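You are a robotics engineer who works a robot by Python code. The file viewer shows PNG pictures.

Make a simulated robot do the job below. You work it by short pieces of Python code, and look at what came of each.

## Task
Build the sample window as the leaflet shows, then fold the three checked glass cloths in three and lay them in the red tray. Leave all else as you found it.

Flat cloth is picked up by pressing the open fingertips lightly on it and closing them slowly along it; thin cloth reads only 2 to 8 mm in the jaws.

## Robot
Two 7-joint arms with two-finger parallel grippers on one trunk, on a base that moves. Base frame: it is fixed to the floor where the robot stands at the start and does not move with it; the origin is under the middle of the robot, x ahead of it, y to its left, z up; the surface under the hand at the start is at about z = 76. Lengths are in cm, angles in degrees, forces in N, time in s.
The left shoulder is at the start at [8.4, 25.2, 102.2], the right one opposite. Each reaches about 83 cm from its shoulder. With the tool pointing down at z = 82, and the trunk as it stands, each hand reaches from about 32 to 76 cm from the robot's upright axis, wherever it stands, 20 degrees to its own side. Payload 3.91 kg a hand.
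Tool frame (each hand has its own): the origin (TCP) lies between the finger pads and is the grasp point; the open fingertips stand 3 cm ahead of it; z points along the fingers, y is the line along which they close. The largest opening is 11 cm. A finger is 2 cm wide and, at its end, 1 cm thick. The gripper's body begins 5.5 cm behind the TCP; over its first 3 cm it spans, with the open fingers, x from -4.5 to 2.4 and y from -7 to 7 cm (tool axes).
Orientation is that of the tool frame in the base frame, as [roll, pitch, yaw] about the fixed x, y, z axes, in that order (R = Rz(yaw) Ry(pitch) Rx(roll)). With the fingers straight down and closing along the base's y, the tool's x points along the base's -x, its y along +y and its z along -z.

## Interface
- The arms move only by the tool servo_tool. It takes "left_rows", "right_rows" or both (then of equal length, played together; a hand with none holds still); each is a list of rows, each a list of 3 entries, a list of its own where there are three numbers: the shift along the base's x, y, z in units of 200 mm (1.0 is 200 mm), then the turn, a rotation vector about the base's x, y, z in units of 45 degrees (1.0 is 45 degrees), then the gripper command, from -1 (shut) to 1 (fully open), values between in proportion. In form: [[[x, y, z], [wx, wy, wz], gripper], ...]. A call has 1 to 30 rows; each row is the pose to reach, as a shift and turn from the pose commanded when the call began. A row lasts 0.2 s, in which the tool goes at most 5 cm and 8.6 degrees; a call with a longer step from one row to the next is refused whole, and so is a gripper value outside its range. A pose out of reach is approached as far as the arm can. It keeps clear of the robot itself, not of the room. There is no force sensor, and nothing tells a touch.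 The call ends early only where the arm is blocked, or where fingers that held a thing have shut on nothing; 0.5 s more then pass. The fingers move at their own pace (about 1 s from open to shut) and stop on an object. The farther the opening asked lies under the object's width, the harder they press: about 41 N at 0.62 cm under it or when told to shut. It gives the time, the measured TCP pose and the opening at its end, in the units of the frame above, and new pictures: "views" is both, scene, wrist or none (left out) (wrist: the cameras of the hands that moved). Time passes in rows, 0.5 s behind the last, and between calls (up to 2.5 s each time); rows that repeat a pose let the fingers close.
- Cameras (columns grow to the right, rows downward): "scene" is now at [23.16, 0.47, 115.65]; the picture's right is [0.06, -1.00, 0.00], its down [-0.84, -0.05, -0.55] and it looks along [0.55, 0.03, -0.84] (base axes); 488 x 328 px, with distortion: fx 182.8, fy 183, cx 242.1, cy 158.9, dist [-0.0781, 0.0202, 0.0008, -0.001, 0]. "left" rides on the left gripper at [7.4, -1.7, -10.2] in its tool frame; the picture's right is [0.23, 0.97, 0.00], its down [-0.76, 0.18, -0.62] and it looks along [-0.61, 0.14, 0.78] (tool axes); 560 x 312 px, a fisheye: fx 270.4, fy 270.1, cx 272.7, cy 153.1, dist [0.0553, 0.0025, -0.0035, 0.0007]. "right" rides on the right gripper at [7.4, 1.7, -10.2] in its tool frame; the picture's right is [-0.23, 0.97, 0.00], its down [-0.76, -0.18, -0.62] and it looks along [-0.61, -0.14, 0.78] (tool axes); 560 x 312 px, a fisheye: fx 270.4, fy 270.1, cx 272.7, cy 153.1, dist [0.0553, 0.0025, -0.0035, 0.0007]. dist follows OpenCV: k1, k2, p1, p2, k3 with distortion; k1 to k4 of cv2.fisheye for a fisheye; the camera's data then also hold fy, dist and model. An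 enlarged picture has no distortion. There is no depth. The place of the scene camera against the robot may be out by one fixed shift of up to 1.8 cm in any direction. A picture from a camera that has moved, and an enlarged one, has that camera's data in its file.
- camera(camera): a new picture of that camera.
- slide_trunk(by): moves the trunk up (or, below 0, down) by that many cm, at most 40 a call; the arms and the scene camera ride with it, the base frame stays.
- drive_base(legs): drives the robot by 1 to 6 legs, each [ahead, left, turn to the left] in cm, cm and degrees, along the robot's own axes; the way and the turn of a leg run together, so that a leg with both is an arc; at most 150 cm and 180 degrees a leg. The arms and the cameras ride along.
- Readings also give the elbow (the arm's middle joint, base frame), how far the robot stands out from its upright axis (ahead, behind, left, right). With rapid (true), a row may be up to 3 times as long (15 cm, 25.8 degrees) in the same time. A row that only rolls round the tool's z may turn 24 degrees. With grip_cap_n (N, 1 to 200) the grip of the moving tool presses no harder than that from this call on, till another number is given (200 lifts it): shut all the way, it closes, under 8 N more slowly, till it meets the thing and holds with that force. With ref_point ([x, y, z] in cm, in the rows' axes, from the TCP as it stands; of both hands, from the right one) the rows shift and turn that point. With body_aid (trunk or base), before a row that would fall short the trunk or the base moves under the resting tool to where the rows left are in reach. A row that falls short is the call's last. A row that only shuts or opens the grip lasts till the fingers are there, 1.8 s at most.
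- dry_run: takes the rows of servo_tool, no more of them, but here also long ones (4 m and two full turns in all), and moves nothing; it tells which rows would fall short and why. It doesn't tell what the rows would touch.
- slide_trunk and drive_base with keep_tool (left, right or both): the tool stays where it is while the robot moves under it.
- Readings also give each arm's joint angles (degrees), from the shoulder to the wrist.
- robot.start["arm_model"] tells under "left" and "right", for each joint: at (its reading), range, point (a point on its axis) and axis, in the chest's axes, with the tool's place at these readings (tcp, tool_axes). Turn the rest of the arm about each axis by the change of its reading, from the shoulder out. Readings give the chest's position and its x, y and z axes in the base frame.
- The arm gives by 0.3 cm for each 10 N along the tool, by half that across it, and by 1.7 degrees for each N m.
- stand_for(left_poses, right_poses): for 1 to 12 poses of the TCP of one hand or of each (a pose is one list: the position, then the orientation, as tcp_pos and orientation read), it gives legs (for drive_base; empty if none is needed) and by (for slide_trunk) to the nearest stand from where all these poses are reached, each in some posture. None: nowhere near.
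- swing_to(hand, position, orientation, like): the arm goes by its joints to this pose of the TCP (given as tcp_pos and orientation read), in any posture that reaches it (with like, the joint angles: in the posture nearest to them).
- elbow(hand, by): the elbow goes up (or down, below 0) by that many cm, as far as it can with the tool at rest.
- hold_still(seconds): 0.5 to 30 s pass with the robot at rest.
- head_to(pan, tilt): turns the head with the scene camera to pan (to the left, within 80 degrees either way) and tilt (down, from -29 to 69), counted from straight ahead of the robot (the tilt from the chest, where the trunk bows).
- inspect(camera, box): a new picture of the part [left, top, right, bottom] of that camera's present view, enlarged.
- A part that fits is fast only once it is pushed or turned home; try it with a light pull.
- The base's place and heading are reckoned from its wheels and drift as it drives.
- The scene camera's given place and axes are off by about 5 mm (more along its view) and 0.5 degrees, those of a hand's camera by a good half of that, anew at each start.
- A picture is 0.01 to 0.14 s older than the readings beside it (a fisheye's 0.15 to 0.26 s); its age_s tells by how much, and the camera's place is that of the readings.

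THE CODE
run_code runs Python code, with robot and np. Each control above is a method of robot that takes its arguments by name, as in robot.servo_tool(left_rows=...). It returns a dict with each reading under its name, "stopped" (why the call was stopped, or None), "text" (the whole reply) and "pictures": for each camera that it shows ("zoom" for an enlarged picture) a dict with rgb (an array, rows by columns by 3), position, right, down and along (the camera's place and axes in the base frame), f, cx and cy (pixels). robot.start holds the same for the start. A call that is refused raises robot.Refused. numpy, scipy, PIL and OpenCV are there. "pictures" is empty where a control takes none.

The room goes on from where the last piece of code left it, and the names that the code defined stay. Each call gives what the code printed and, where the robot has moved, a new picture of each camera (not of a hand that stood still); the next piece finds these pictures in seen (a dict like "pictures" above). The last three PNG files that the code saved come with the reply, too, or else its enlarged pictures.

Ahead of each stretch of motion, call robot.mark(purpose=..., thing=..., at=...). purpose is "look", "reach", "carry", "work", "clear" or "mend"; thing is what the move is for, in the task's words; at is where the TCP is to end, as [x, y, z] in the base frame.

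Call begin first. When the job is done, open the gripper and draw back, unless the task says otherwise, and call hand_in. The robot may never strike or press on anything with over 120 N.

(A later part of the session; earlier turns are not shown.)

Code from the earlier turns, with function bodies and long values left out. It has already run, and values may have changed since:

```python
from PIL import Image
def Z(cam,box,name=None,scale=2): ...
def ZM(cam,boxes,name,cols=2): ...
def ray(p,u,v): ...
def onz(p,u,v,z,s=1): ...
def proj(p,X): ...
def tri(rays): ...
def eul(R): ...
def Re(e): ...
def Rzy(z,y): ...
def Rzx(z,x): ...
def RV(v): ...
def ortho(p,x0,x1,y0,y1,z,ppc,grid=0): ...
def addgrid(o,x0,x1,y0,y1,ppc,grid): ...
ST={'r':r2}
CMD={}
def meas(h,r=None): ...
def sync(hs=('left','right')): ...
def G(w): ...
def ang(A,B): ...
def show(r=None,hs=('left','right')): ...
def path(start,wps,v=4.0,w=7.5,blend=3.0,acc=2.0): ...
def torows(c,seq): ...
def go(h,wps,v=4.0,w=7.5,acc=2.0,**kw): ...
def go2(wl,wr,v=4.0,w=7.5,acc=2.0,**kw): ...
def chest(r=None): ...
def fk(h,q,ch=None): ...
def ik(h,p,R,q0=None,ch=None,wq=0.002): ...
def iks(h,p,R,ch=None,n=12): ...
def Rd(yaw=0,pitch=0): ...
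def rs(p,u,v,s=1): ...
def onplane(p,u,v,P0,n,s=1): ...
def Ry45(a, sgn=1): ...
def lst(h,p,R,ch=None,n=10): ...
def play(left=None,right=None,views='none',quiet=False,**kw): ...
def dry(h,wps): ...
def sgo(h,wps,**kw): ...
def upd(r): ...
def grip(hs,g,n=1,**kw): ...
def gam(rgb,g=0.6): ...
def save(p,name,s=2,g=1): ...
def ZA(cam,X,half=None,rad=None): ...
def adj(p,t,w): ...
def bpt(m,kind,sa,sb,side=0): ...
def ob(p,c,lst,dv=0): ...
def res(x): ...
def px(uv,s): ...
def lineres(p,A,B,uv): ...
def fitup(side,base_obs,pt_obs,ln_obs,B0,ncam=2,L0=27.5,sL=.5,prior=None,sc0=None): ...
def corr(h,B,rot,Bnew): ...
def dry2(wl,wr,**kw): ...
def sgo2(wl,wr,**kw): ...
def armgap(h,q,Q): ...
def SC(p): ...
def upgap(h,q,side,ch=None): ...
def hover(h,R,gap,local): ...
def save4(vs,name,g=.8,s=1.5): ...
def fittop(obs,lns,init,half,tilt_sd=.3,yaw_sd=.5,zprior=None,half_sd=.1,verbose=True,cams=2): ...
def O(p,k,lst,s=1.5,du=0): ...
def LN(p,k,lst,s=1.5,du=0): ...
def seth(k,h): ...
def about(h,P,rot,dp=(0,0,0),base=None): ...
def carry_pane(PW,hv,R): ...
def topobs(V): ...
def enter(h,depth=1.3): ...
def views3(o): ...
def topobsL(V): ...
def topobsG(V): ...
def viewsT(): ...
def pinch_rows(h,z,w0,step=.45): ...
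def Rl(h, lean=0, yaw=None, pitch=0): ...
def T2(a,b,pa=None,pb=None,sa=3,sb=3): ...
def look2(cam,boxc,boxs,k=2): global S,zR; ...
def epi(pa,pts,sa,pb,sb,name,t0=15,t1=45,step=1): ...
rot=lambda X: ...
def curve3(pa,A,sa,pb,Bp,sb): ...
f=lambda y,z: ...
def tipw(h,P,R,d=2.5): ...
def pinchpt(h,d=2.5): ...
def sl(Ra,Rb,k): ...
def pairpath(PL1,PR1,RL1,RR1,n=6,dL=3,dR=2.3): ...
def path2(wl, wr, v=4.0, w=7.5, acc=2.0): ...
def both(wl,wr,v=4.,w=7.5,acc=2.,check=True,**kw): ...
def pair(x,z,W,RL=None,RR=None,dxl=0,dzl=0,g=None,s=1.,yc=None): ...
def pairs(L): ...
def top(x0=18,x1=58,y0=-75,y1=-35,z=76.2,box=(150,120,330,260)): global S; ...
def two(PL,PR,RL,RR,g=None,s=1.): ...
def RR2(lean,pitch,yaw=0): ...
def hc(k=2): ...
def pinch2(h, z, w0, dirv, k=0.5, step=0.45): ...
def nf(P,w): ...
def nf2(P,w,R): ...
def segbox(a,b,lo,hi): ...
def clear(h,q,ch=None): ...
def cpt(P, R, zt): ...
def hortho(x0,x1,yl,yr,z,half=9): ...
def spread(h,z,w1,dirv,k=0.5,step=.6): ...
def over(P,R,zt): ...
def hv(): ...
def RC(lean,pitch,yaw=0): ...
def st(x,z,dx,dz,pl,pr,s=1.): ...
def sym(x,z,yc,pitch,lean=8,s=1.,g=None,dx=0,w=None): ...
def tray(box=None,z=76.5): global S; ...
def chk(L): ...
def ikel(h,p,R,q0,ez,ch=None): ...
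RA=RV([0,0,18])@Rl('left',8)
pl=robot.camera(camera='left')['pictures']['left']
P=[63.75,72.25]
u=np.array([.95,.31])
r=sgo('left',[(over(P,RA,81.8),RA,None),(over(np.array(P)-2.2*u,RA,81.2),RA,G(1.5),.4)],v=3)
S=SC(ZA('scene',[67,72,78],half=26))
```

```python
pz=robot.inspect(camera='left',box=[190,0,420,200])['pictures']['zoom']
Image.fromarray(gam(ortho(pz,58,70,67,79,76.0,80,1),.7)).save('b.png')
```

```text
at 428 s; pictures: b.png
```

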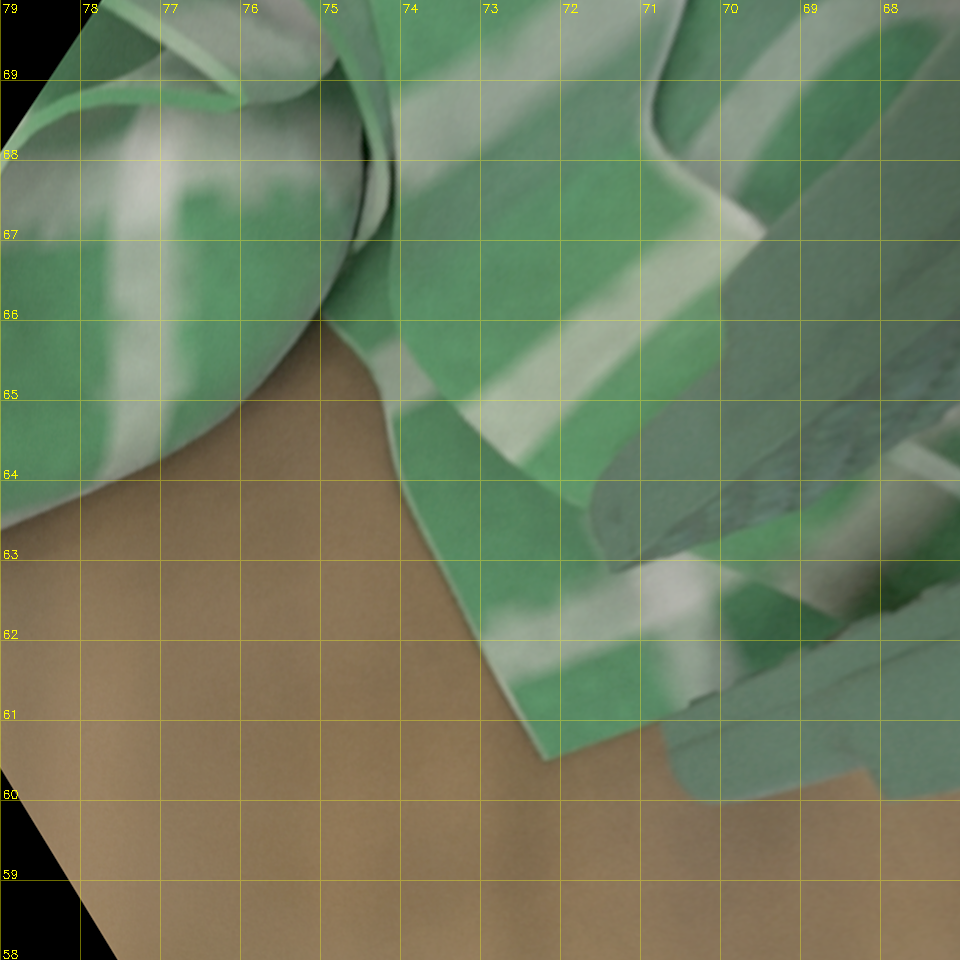

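```python
R0=RV([0,0,22])@Rl('left',0);RA=RV([0,0,22])@Rl('left',5)
robot.mark(purpose='work',thing='green glass cloth: draw the corner out',at=[60.3,72.3,80.3])
r=sgo('left',[(over([61.5,71.7],R0,79.8),R0,G(1.3)),(over([61.5,71.7],R0,78.62),R0,None,.3),(over([57.6,71.7],R0,78.62),R0,None,.4),(over([57.6,71.7],R0,79.9),R0,None,.5),(over([60,72.1],RA,80.4),RA,G(4.6),.4)],v=3)
pz=robot.inspect(camera='left',box=[170,0,420,200])['pictures']['zoom'];save(pz,'c.png',1.6)
Image.fromarray(gam(ortho(pz,54,68,66,79,76.0,70,1),.7)).save('b.png')
```

```text
left [59.82 72.33 80.44] [-180.     5.1  112. ] w 4.64 err [-0.08 -0.03  0.04] [-0.09 -0.04  0.  ] q [97.3, 25.1, -121.6, 81.1, 89.0, -49.7, -10.2] elb [43.49, 93.62, 117.19]
at 431 s; pictures: scene, left, c.png, b.png
```

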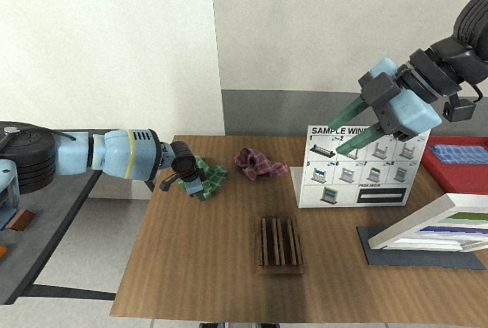

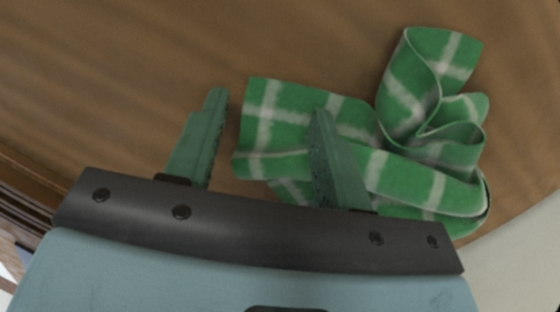

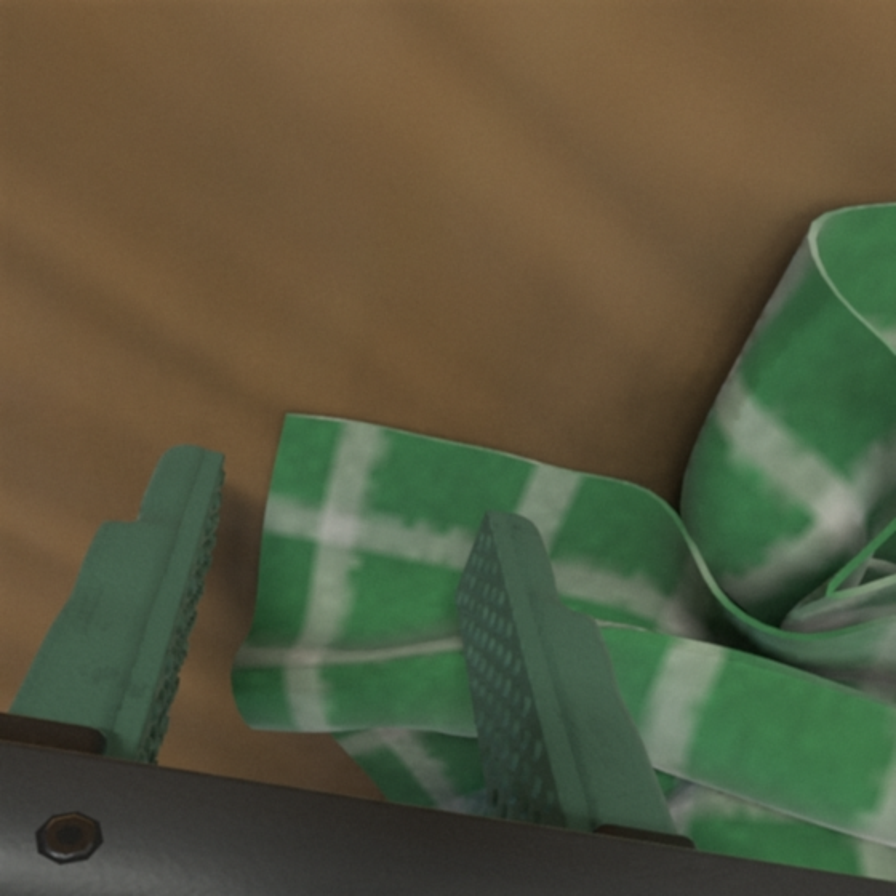

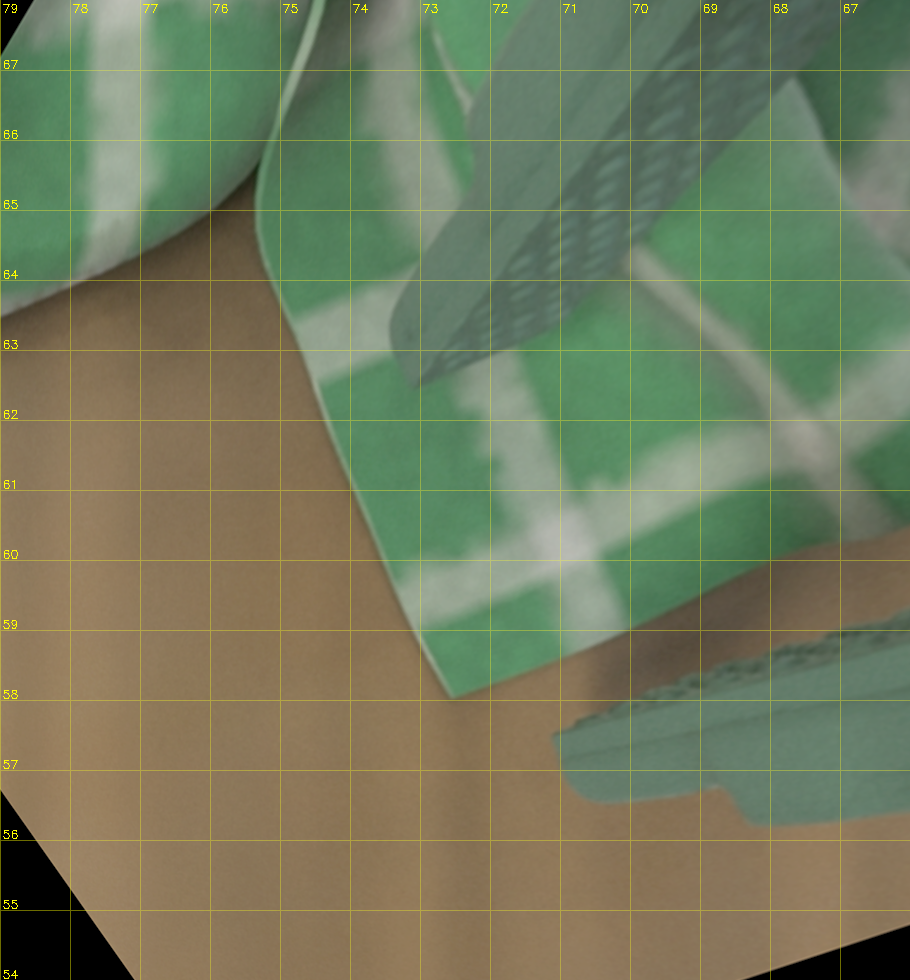

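```python
robot.mark(purpose='reach',thing='green glass cloth, near corner',at=[61.2,72.6,78.6])
P=[61.35,72.3]
r=sgo('left',[(over(P,RA,79.8),RA,G(4.5)),(over(P,RA,78.6),RA,None,.3)],v=3)
r=play(left=pinch2('left',78.6,4.5,[0,0,0],step=.42))
Z('left',[190,10,370,190],'c.png',1.4)
if ST['r']['left_width']>.1:
    robot.mark(purpose='carry',thing='green glass cloth, near corner',at=[55,82,87])
    R1=RV([0,0,10])@Rl('left',12)
    r=sgo('left',[(over([60.8,73],RA,81.5),RA,None,.5),(over([55,80],R1,86),R1,None)],v=3)
    S=SC(ZA('scene',[66,72,78],half=32));save(S,'a.png',3)
    Image.fromarray(gam(ortho(S,52,84,56,88,76.1,32,2),.8)).save('b.png')
```

```text
left [61.25 72.48 78.92] [179.4   5.  112. ] w 4.33 err [ 0.   -0.08  0.32] [ 0.22 -0.55  0.05] q [94.6, 23.1, -120.6, 75.2, 89.8, -49.3, -13.7] elb [43.59, 92.5, 115.79]
left [61.25 72.44 78.93] [179.8   5.4 111.8] w 0.23 err [ 0.   -0.12  0.33] [-0.3  -0.33 -0.18] q [94.4, 23.4, -120.1, 75.1, 90.2, -49.3, -14.6] elb [43.6, 92.71, 115.71]
left [54.8  80.53 86.05] [-180.    11.8   99.9] w 0.23 err [-0.08 -0.13  0.05] [ 0.2   0.03 -0.1 ] q [105.2, 46.6, -123.3, 101.5, 89.3, -47.0, -27.4] elb [37.39, 104.2, 121.43]
at 438 s; pictures: scene, left, c.png, a.png, b.png
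```

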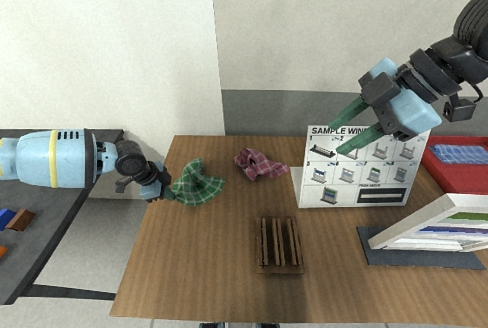

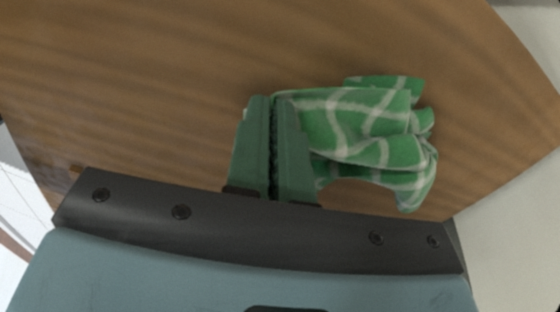

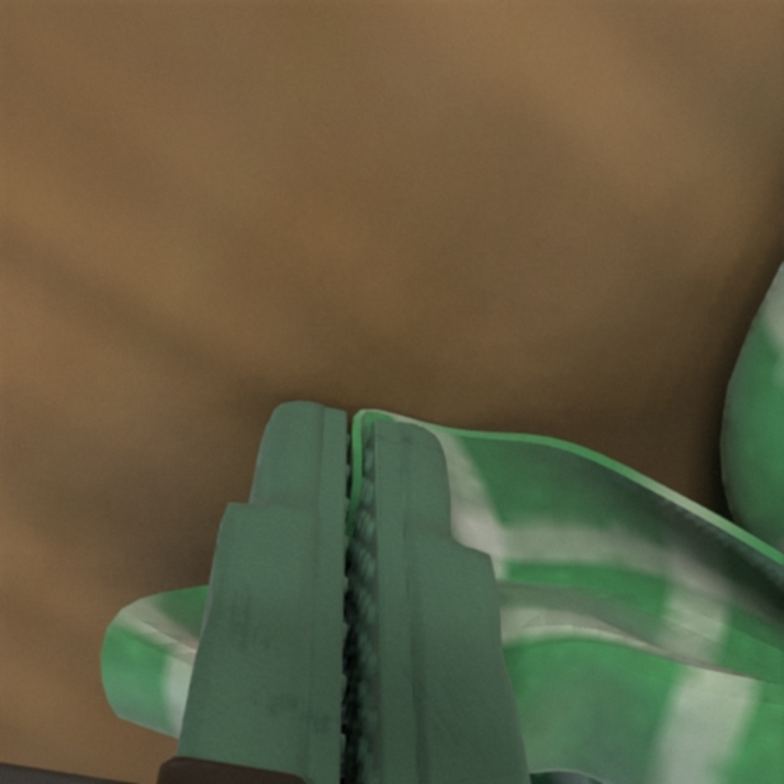

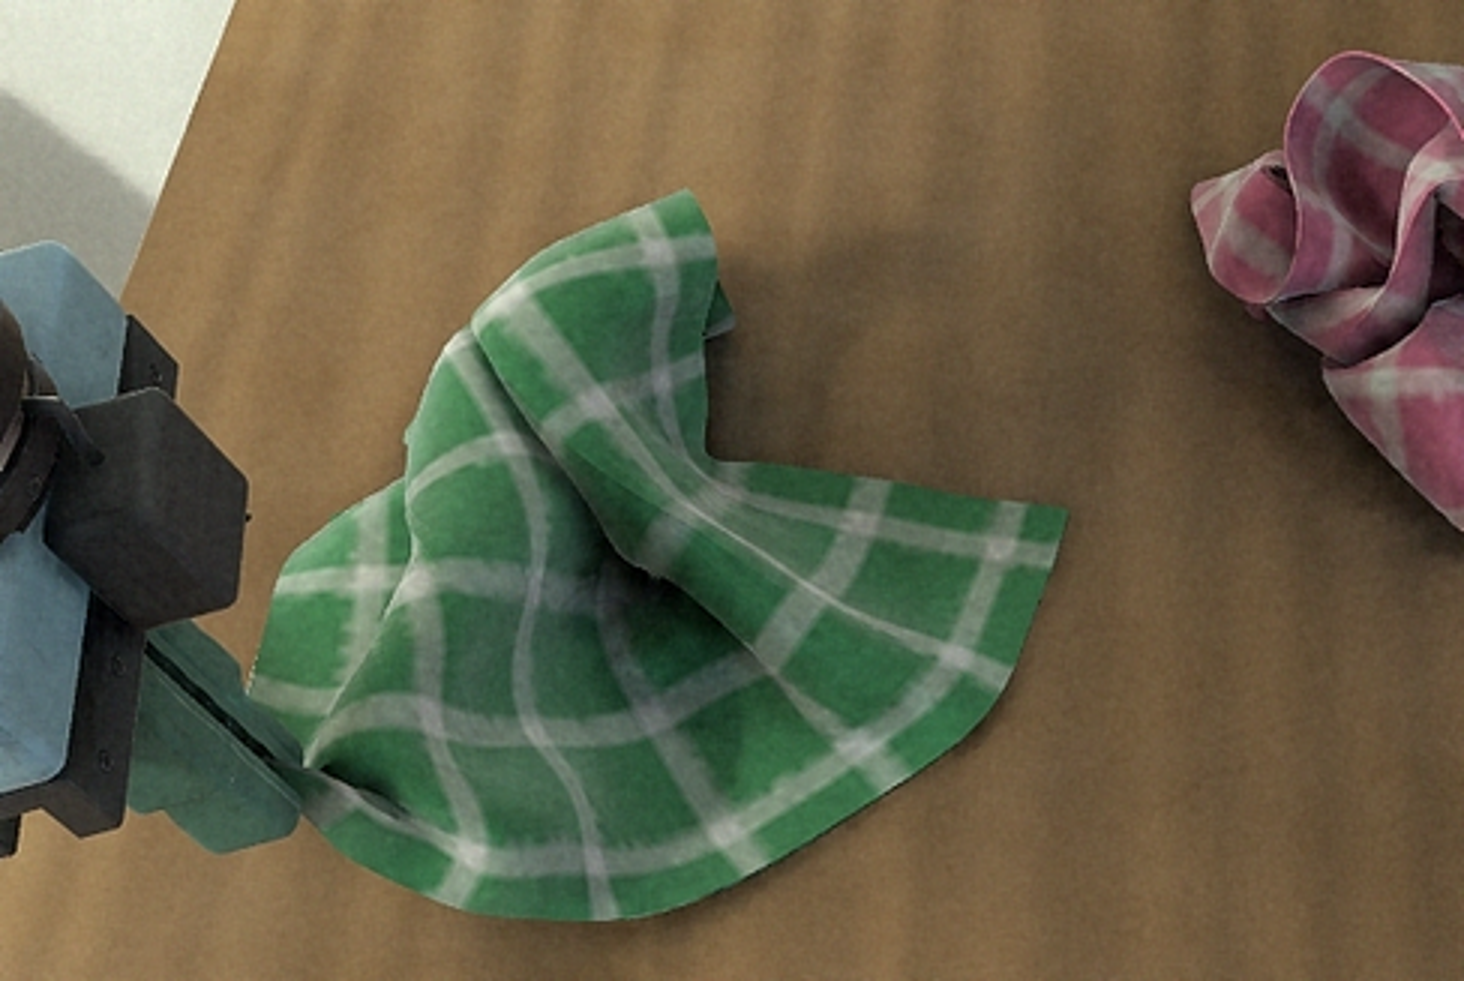

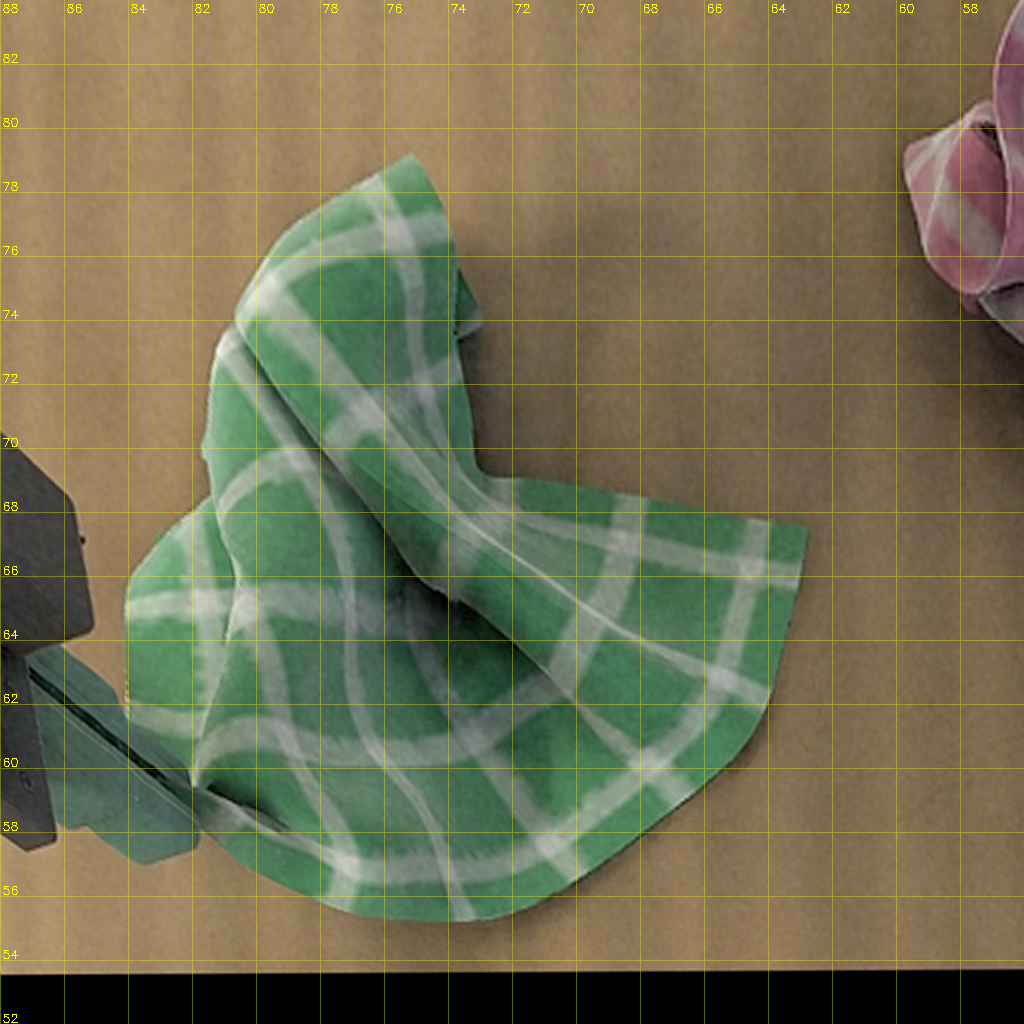

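```python
def trial(h,poses,q=None):
    q=ST['r'][h+'_joint angles'] if q is None else q
    p0,R0=CMD[h][:2]
    for p,R in poses:
        for k in np.linspace(0,1,7)[1:]:
            q,e=ik(h,p0*(1-k)+np.array(p)*k,sl(R0,R,k),q)
        p0,R0=np.array(p),R
        print('  ',round(e,2),np.round(q),np.round(fk(h,q)[2][3]),[float(x) for x in clear(h,q)])
    return q
for yaw,pit in ((170,0),(170,12),(150,10),(135,8),(-10,10)):
    R=RV([0,0,yaw-180 if yaw>90 else yaw])@RV([0,-pit,0])@Rd(180 if yaw>90 else 0)
    print(yaw,pit);trial('right',[((58,58,105),sl(CMD['right'][1],R,.6)),(over([66.5,66.1],R,86),R),(over([66.5,66.1],R,78.9),R)])
```

```text
170 0
   0.0 [100.  14. -82.  87.  89. -86. -67.] [ 46.  26. 121.] [17.0, 18.7]
   1.39 [  86.  -23.  -90.   17.   78.  -72. -128.] [ 41.  47. 113.] [28.0, 18.5]
   2.97 [  79.  -23.  -90.   15.   73.  -63. -129.] [ 40.  47. 110.] [27.7, 17.6]
170 12
   0.0 [102.  14. -85.  91.  83. -85. -63.] [ 46.  26. 121.] [17.8, 19.5]
   0.0 [  87.  -19.  -99.   32.   73.  -69. -113.] [ 42.  45. 113.] [26.7, 17.2]
   1.07 [  77.  -23.  -90.   20.   59.  -61. -119.] [ 39.  47. 109.] [27.6, 18.4]
150 10
   0.0 [102.  13. -85.  90.  84. -86. -51.] [ 46.  27. 122.] [18.2, 19.6]
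   0.56 [ 85. -23. -90.  23.  65. -73. -99.] [ 41.  47. 113.] [27.9, 19.0]
   2.12 [  77.  -23.  -90.   20.   60.  -63. -100.] [ 39.  47. 109.] [27.6, 18.4]
135 8
   0.0 [102.  13. -85.  89.  85. -87. -42.] [ 46.  27. 122.] [18.2, 19.5]
   1.21 [ 85. -23. -90.  22.  68. -74. -86.] [ 41.  47. 113.] [27.9, 18.9]
   2.76 [ 78. -23. -90.  19.  62. -64. -86.] [ 39.  47. 110.] [27.6, 18.2]
-10 10
   0.0 [ 99.  16. -83.  98.  71. -86.  52.] [ 46.  25. 120.] [16.1, 18.8]
   0.0 [ 84. -21. -88.  27.  64. -72.  62.] [ 41.  46. 112.] [27.2, 17.7]
   1.36 [ 77. -23. -90.  19.  62. -61.  59.] [ 39.  47. 109.] [27.6, 18.2]
at 438 s; pictures: none, as the robot has not moved
```

```python
robot.mark(purpose='reach',thing='green glass cloth, second corner',at=[66,66,84])
r=robot.drive_base(legs=[[6,0,0]],keep_tool='left');upd(r);print(r['stopped'],r['robot x, y, heading']);g=CMD['left'][2];sync();CMD['left'][2]=-1;print(g,CMD['right'][2])
RB=RV([0,0,-10])@RV([0,-8,0])@Rd(180)
W1=[((60,54,106),sl(CMD['right'][1],RB,.6),G(4.5)),(over([66.3,66.1],RB,90),RB,None),(over([66.3,66.1],RB,83.5),RB,None,.6)]
trial('right',[(w[0],w[1]) for w in W1]+[(over([66.5,66.1],RB,78.9),RB)])
print(dry('right',W1+[(over([66.5,66.1],RB,78.8),RB,None)]))
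```

```text
None [15.96, 56.26, 0.6]
-1 -0.1636363636363637
   0.0 [101.  23. -83. 104.  86. -87. -59.] [ 51.  21. 121.] [16.1, 17.2]
   0.0 [ 92.  -8. -98.  61.  74. -78. -97.] [ 51.  39. 115.] [22.9, 12.5]
   0.0 [  86.  -11. -101.   52.   71.  -72. -100.] [ 49.  41. 112.] [23.0, 10.6]
   0.0 [  81.  -15. -103.   41.   70.  -67. -105.] [ 47.  43. 109.] [23.6, 11.2]
True
at 441 s; pictures: scene, right
```

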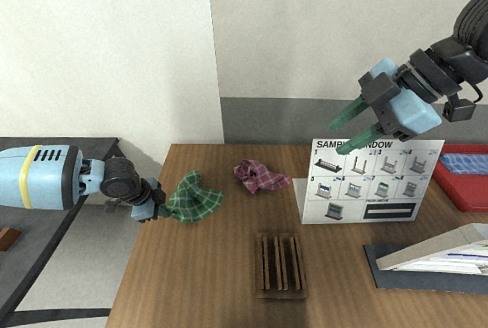

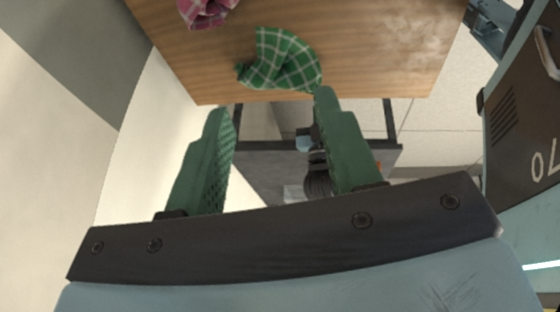

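```python
W1=[((60,56,108),sl(CMD['right'][1],RB,.6),G(4.5)),(over([66.3,66.1],RB,92),RB,None),(over([66.3,66.1],RB,86),RB,None,.6)]
r=sgo('right',W1,v=4)
print(clear('right',ST['r']['right_joint angles']));trial('right',[(over([66.5,66.1],RB,78.9),RB)])
pz=robot.inspect(camera='right',box=[150,0,420,200])['pictures']['zoom'];save(pz,'c.png',1.6)
Image.fromarray(ortho(pz,59,73,59,73,76.1,70,1)).save('b.png')
```

```text
right [65.83 66.23 86.04] [-179.9   -8.   -10.1] w 4.56 err [-0.03  0.05  0.04] [ 0.1  -0.02 -0.09] q [87.9, -9.9, -99.2, 56.1, 71.1, -74.3, -98.8] elb [49.79, 40.11, 113.01]
[np.float64(22.8), np.float64(11.0)]
   0.0 [  80.  -15. -102.   41.   69.  -67. -105.] [ 47.  43. 109.] [23.6, 11.1]
at 444 s; pictures: scene, right, c.png, b.png
```

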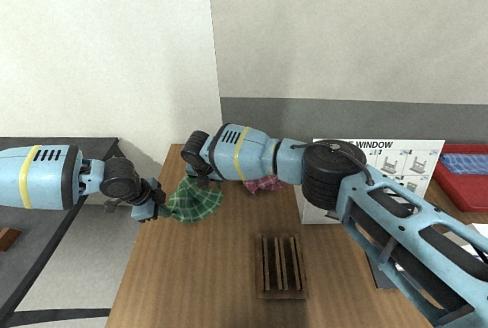

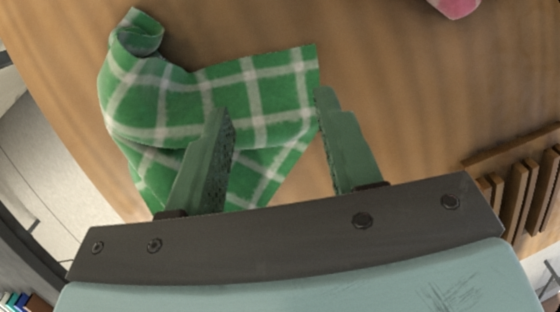

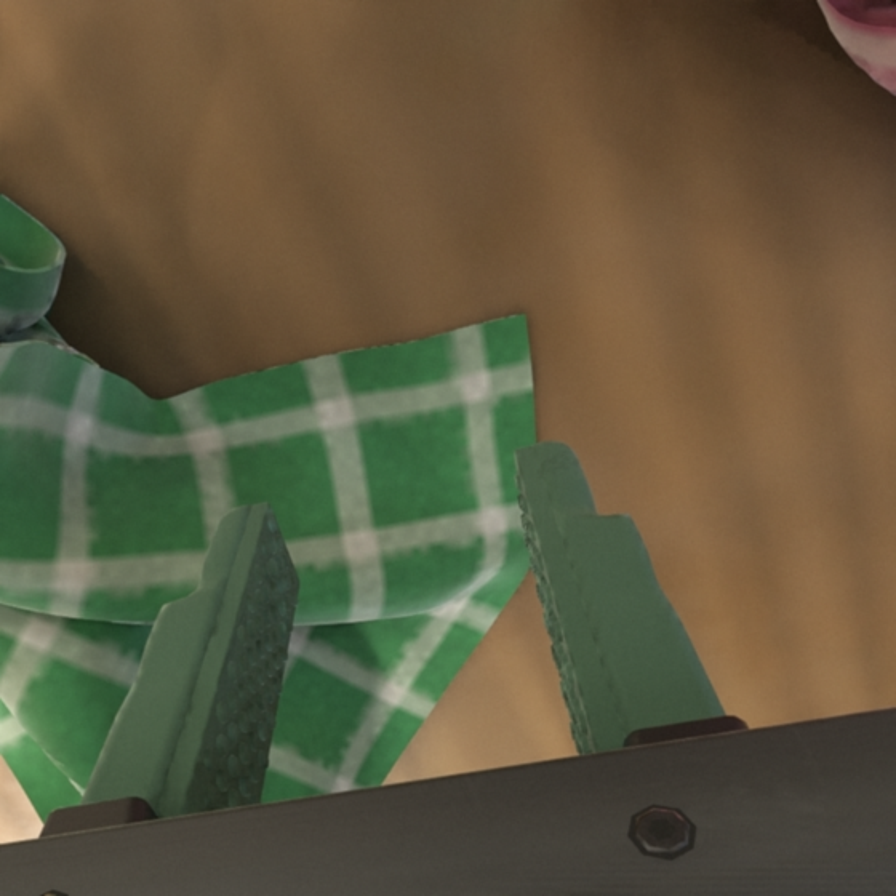

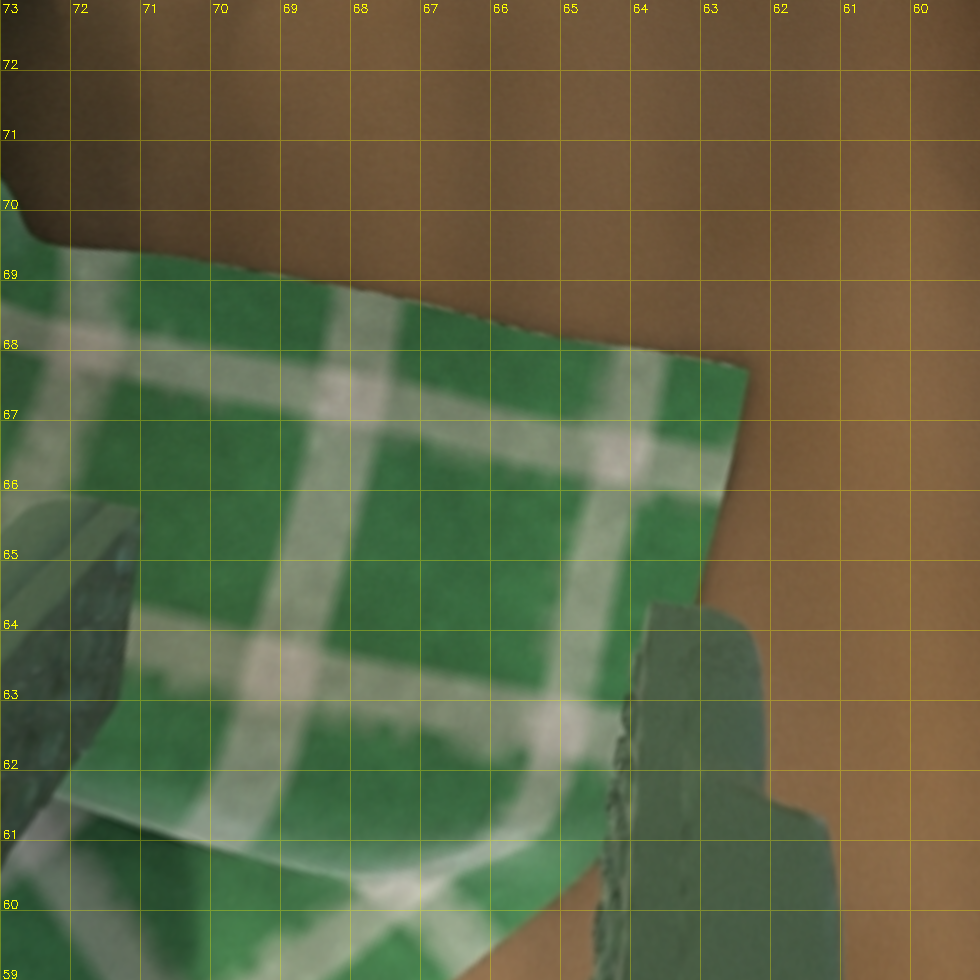

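```python
P=[67.0,65.55]
r=sgo('right',[(over(P,RB,80.2),RB,G(4.5)),(over(P,RB,78.8),RB,None,.3)],v=3)
print(clear('right',ST['r']['right_joint angles']))
Z('right',[170,0,380,190],'a.png',1.4)
ez=ST['r']['right_tcp_pos'][2]-78.8
z=78.8 if ez>.18 else 78.5
r=play(right=pinch2('right',z,4.5,[0,0,0],step=.42))
Z('right',[180,10,360,190],'c.png',1.4);
```

```text
right [66.56 65.71 79.01] [180.  -8. -10.] w 4.56 err [-0.    0.08  0.21] [-0.  0.  0.] q [80.0, -14.8, -100.7, 40.8, 68.4, -67.1, -106.4] elb [47.4, 42.71, 109.2]
[np.float64(23.5), np.float64(11.0)]
right [66.59 65.72 79.  ] [179.9  -8.   -9.7] w 0.27 err [0.03 0.09 0.2 ] [-0.1   0.02  0.29] q [80.0, -14.9, -100.5, 40.5, 68.4, -67.3, -106.9] elb [47.39, 42.8, 109.1]
at 454 s; pictures: scene, right, a.png, c.png
```

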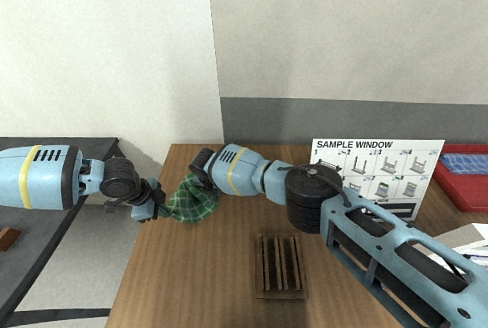

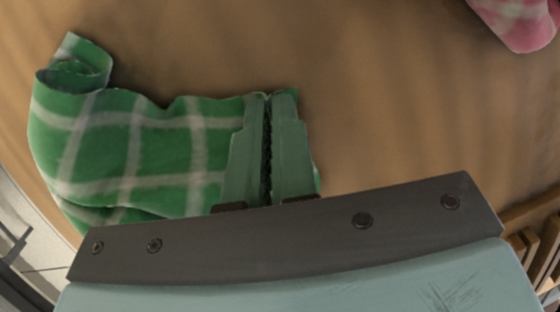

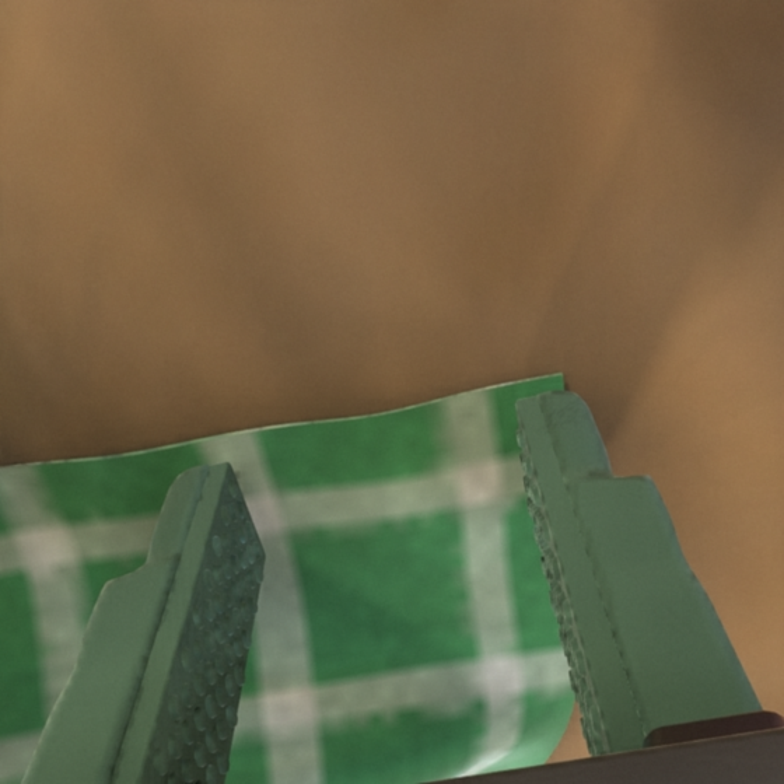

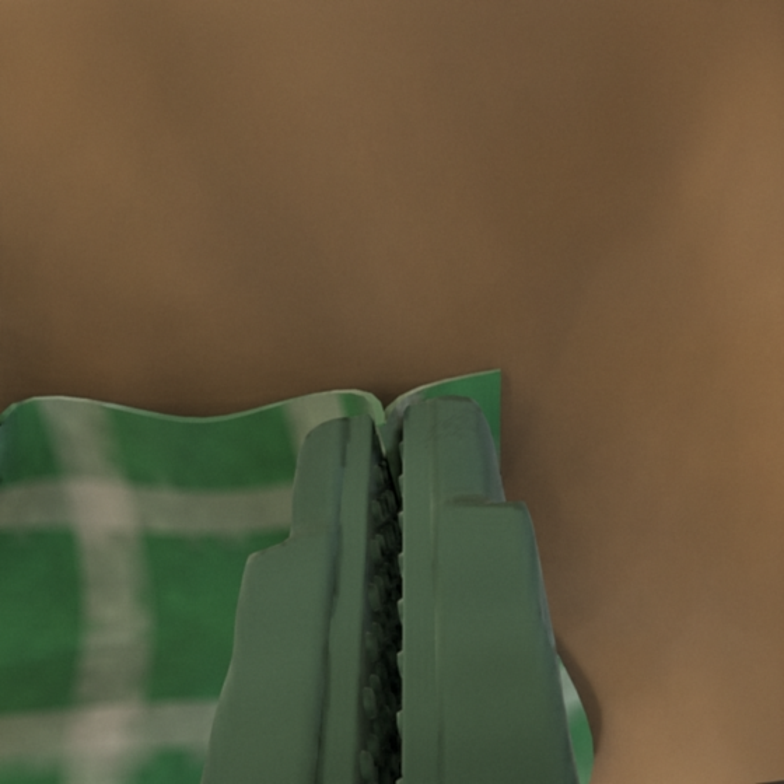

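```python
robot.mark(purpose='work',thing='green glass cloth: lift and spread it',at=[66,74,116])
RL_,RR_=RR2(12,22)
wl,wr=pairpath((67,85.6,114),(67,62.4,114),RL_,RR_,n=6,dL=3,dR=3)
# rise first, then turn
for w,h in ((wl,'left'),(wr,'right')):
    for i,dz in enumerate((2.5,3,2,1,0,0)): w[i]=(w[i][0]+[0,0,dz],w[i][1],None)
trial('right',[(w[0],w[1]) for w in wr])
r=both(wl,wr,v=3.2)
print(clear('right',ST['r']['right_joint angles']))
S=SC(ZA('scene',[67,74,96],half=62));save(S,'a.png',3);hc()
```

```text
0.0 [ 88.  -5. -95.  62.  69. -74. -86.] [ 51.  37. 113.] [21.3, 9.7]
   0.0 [ 92.   1. -90.  73.  70. -78. -71.] [ 52.  34. 116.] [20.2, 11.9]
   0.0 [ 95.   5. -86.  81.  70. -81. -56.] [ 52.  31. 118.] [19.5, 14.2]
   0.0 [ 98.   8. -82.  86.  71. -84. -41.] [ 52.  30. 120.] [19.5, 16.3]
   0.0 [102.   9. -77.  90.  71. -87. -26.] [ 52.  29. 122.] [20.2, 18.4]
   0.0 [106.   9. -73.  91.  72. -92. -13.] [ 52.  29. 125.] [21.8, 21.3]
left [ 65.88  86.2  116.73] [157.3  11.2  85.3] w 0.23 err [-0.02 -0.02  0.01] [-0.11 -0.24 -0.1 ] q [136.5, 61.5, -110.1, 108.5, 99.6, -68.7, -46.8] elb [35.0, 109.61, 131.5]
right [ 65.83  61.79 116.73] [-157.8   11.2  -85.5] w 0.27 err [-0.07  0.01  0.01] [ 0.07  0.24 -0.01] q [108.8, 9.5, -75.5, 91.2, 74.7, -89.6, -11.9] elb [52.39, 28.8, 125.79]
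[np.float64(22.1), np.float64(22.4)]
at 459 s; pictures: scene, right, left, a.png, c.png
```

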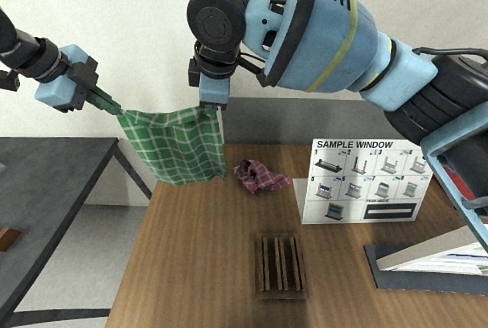

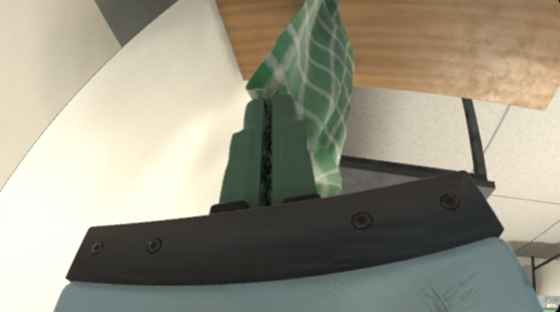

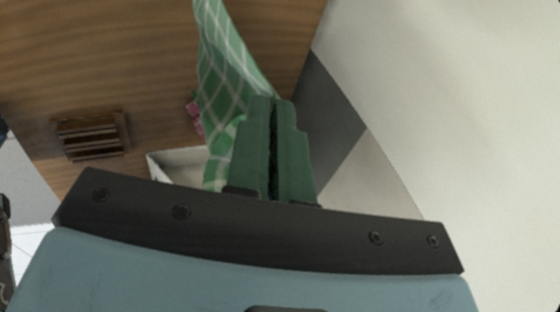

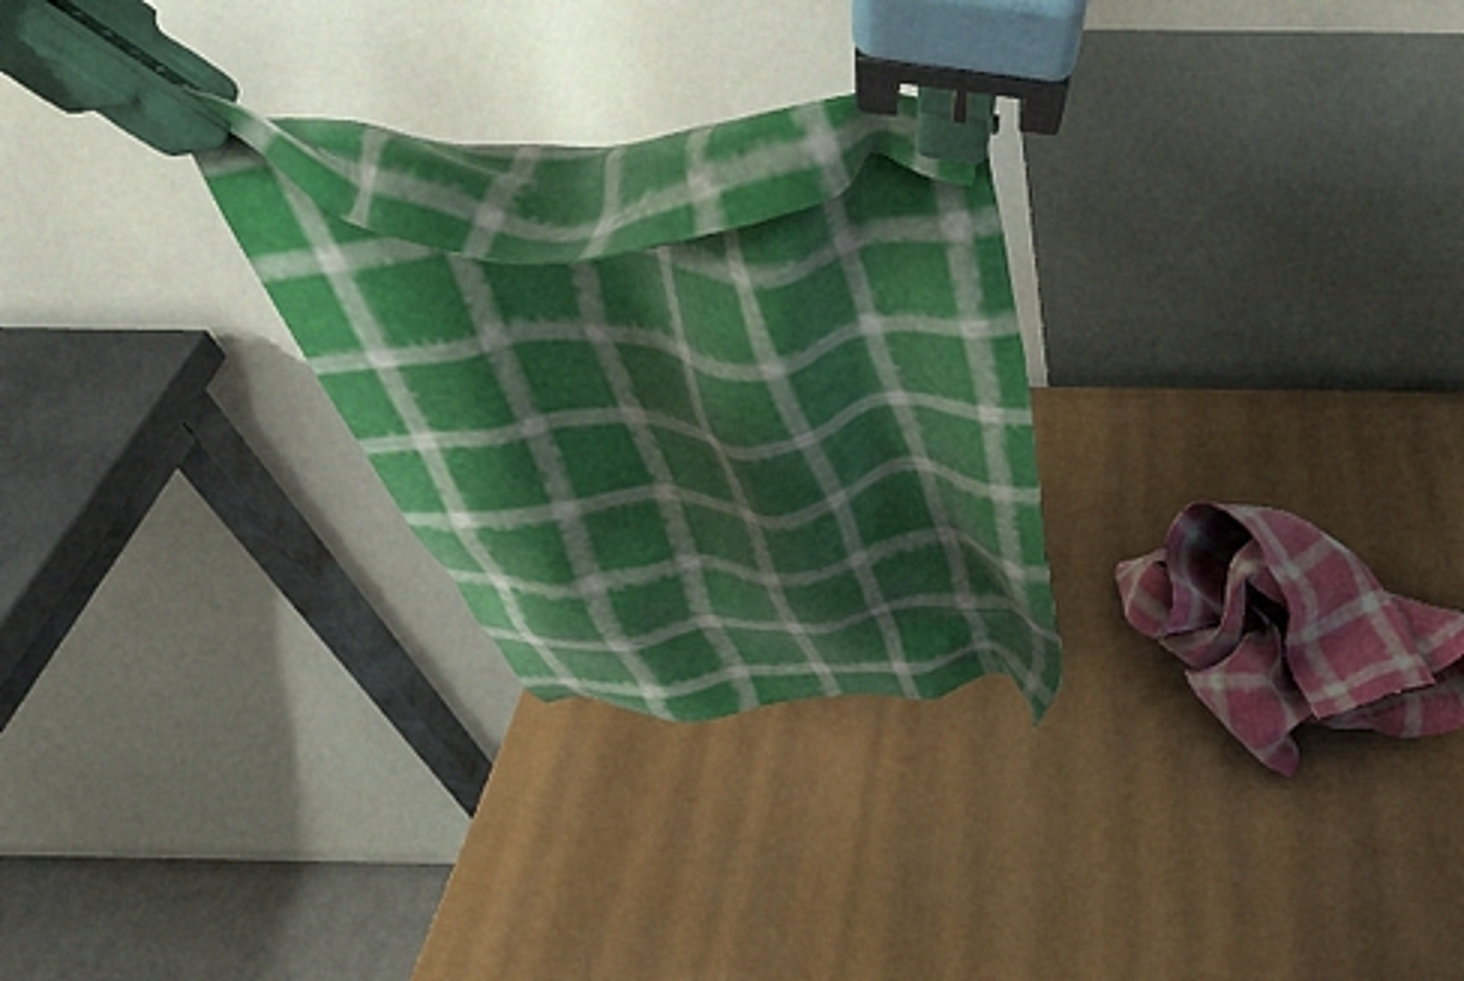

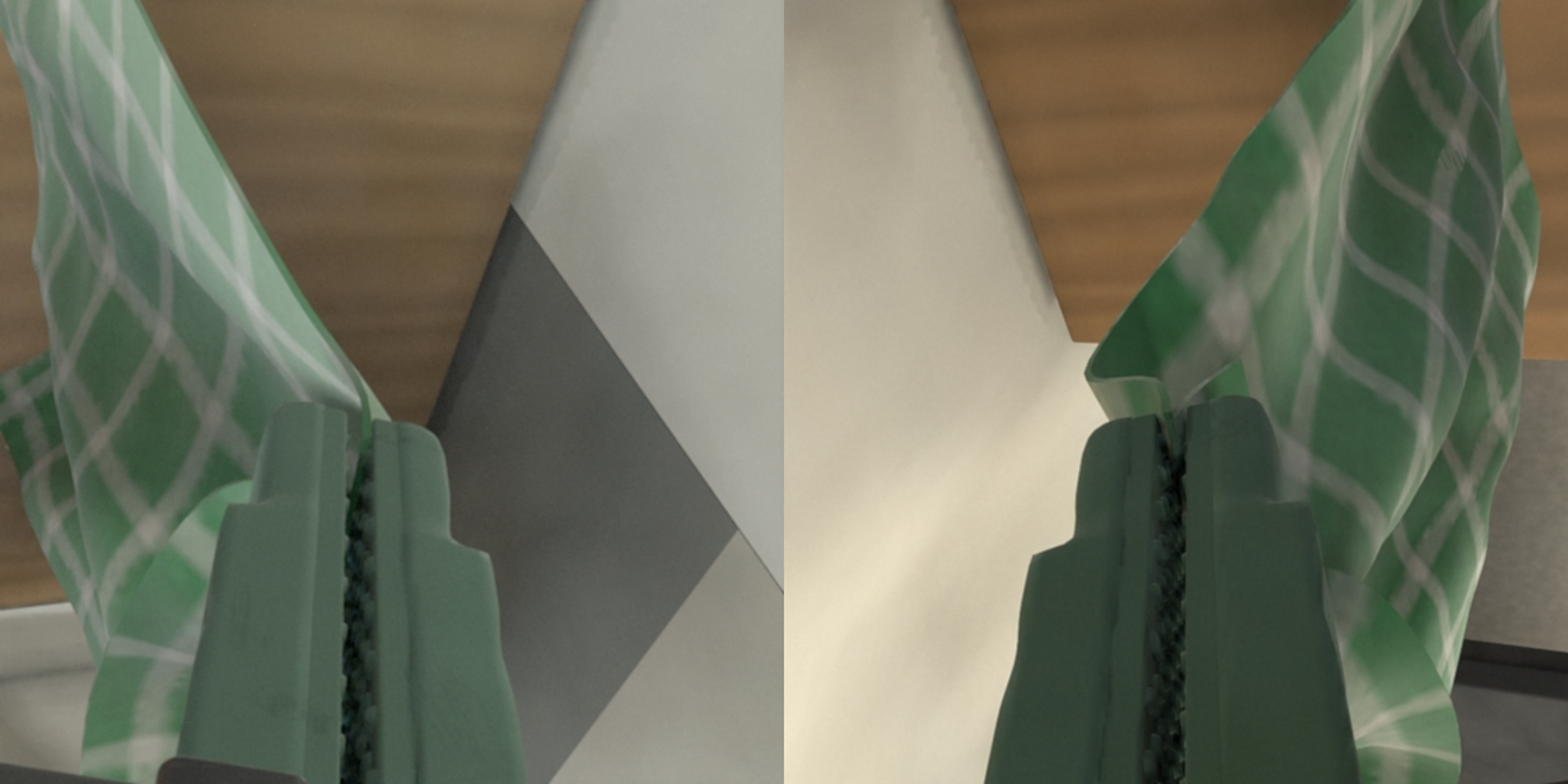

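```python
W=23.5;yc=74.6
L=[sym(76,113,yc,38,12),sym(77.5,111.5,yc,42,12,s=.8),sym(74,108,yc,42,12),sym(64,99,yc,36,12),sym(56,91,yc,30,12)]
q=trial('right',[(b[0],b[1]) for a,b in L]);ql=trial('left',[(a[0],a[1]) for a,b in L])
c,C=chest()
for back in (14,17):
  ch=(c-[back,0,0],C);qq=q;q2=ql
  for a,b in [sym(56-back,91,yc,30,12),sym(34,82,yc,22,10),sym(31,78,yc,15,8)]:
    qq,e=ik('right',np.array(b[0]),b[1],qq,ch);q2,e2=ik('left',np.array(a[0]),a[1],q2,ch);print(back,round(e,2),round(e2,2),np.round(qq),np.round(fk('right',qq,ch)[2][3]),clear('right',qq,ch),np.round(q2))
```

```text
0.0 [108.   8. -81.  84.  59. -77. -17.] [ 53.  30. 125.] [22.1, 21.5]
   0.0 [106.   8. -84.  84.  53. -74. -16.] [ 53.  29. 124.] [21.6, 20.5]
   0.0 [103.  10. -86.  93.  49. -76.  -9.] [ 52.  28. 122.] [20.0, 18.7]
   0.0 [ 95.  12. -91. 108.  43. -82.   5.] [ 52.  27. 117.] [16.8, 13.7]
   0.0 [ 87.  11. -98. 114.  37. -84.  14.] [ 51.  28. 112.] [14.7, 9.5]
   0.0 [ 130.   58. -111.  101.   86.  -52.  -48.] [ 37. 108. 130.] [70.4, 51.4]
   0.0 [ 128.   58. -112.  101.   80.  -46.  -45.] [ 38. 108. 129.] [70.4, 51.0]
   0.0 [ 126.   63. -114.  110.   71.  -45.  -38.] [ 36. 110. 128.] [70.4, 50.4]
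   0.0 [ 120.   73. -119.  126.   57.  -46.  -27.] [ 31. 113. 124.] [70.4, 50.0]
   0.0 [ 110.   78. -125.  134.   43.  -45.  -19.] [ 28. 114. 122.] [70.4, 50.0]
14 0.0 0.0 [ 87.  11. -98. 114.  37. -84.  14.] [ 37.  28. 112.] [np.float64(13.2), np.float64(20.2)] [ 110.   78. -125.  134.   43.  -45.  -19.]
14 0.0 0.0 [  76.    8. -105.  113.   32.  -84.   21.] [ 34.  30. 106.] [np.float64(14.5), np.float64(21.0)] [  96.   76. -129.  134.   27.  -45.   -7.]
14 0.0 0.0 [  72.    7. -106.  109.   36.  -82.   20.] [ 33.  30. 104.] [np.float64(15.5), np.float64(22.2)] [  92.   71. -131.  131.   29.  -46.   -5.]
17 0.0 0.0 [ 87.  11. -98. 114.  37. -84.  14.] [ 34.  28. 112.] [np.float64(13.8), np.float64(23.0)] [ 110.   78. -125.  134.   43.  -45.  -19.]
17 0.0 0.0 [  78.    9. -103.  109.   35.  -80.   17.] [ 32.  29. 107.] [np.float64(14.8), np.float64(23.7)] [  98.   72. -128.  130.   32.  -43.   -9.]
17 0.0 0.0 [  74.    8. -104.  105.   38.  -79.   16.] [ 30.  30. 105.] [np.float64(16.1), np.float64(24.7)] [  94.   68. -130.  127.   35.  -44.   -8.]
at 459 s; pictures: none, as the robot has not moved
```

```python
robot.mark(purpose='work',thing='green glass cloth: lay it out flat',at=[43,74.6,97])
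L=[sym(76,113,yc,38,12),sym(77.5,112,yc,42,12,s=.6),sym(74,108.5,yc,42,12),sym(65,100,yc,36,12),sym(59,94.5,yc,30,12)]
r=both(*pairs(L),v=3.6)
print(clear('right',ST['r']['right_joint angles']))
r=robot.drive_base(legs=[[-16,0,0]]);upd(r);print(r['stopped'],r['robot x, y, heading']);sync();CMD['left'][2]=CMD['right'][2]=-1;show()
S=SC(ZA('scene',[50,74,80],half=62));save(S,'a.png',3)
Image.fromarray(gam(ortho(S,35,80,52,94,76.1,22,5),.8)).save('b.png')
```

```text
left [57.45 86.94 97.06] [149.3  10.5  84.1] w 0.23 err [-0.08 -0.03  0.02] [-0.14 -0.13  0.19] q [115.3, 75.8, -121.9, 130.9, 53.8, -46.7, -24.5] elb [29.52, 113.29, 123.2]
right [57.46 62.23 97.05] [-149.4   10.5  -83.8] w 0.27 err [-0.07  0.    0.01] [ 0.13 -0.03  0.12] q [90.1, 11.7, -93.6, 112.0, 42.6, -83.1, 9.9] elb [51.2, 27.59, 114.19]
[np.float64(15.4), np.float64(11.4)]
None [0.24, 56.62, 0.2]
left [41.67 86.85 97.04] [149.4  10.5  84. ] w 0.23 err [0. 0. 0.] [0. 0. 0.] q [115.3, 75.7, -121.9, 130.7, 53.9, -46.6, -24.6] elb [13.72, 113.3, 123.2]
right [41.63 62.18 97.03] [-149.5   10.5  -83.9] w 0.27 err [0. 0. 0.] [0. 0. 0.] q [90.2, 11.7, -93.5, 111.9, 42.8, -83.0, 9.8] elb [35.2, 27.48, 114.3]
at 466 s; pictures: scene, right, left, a.png, b.png
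```

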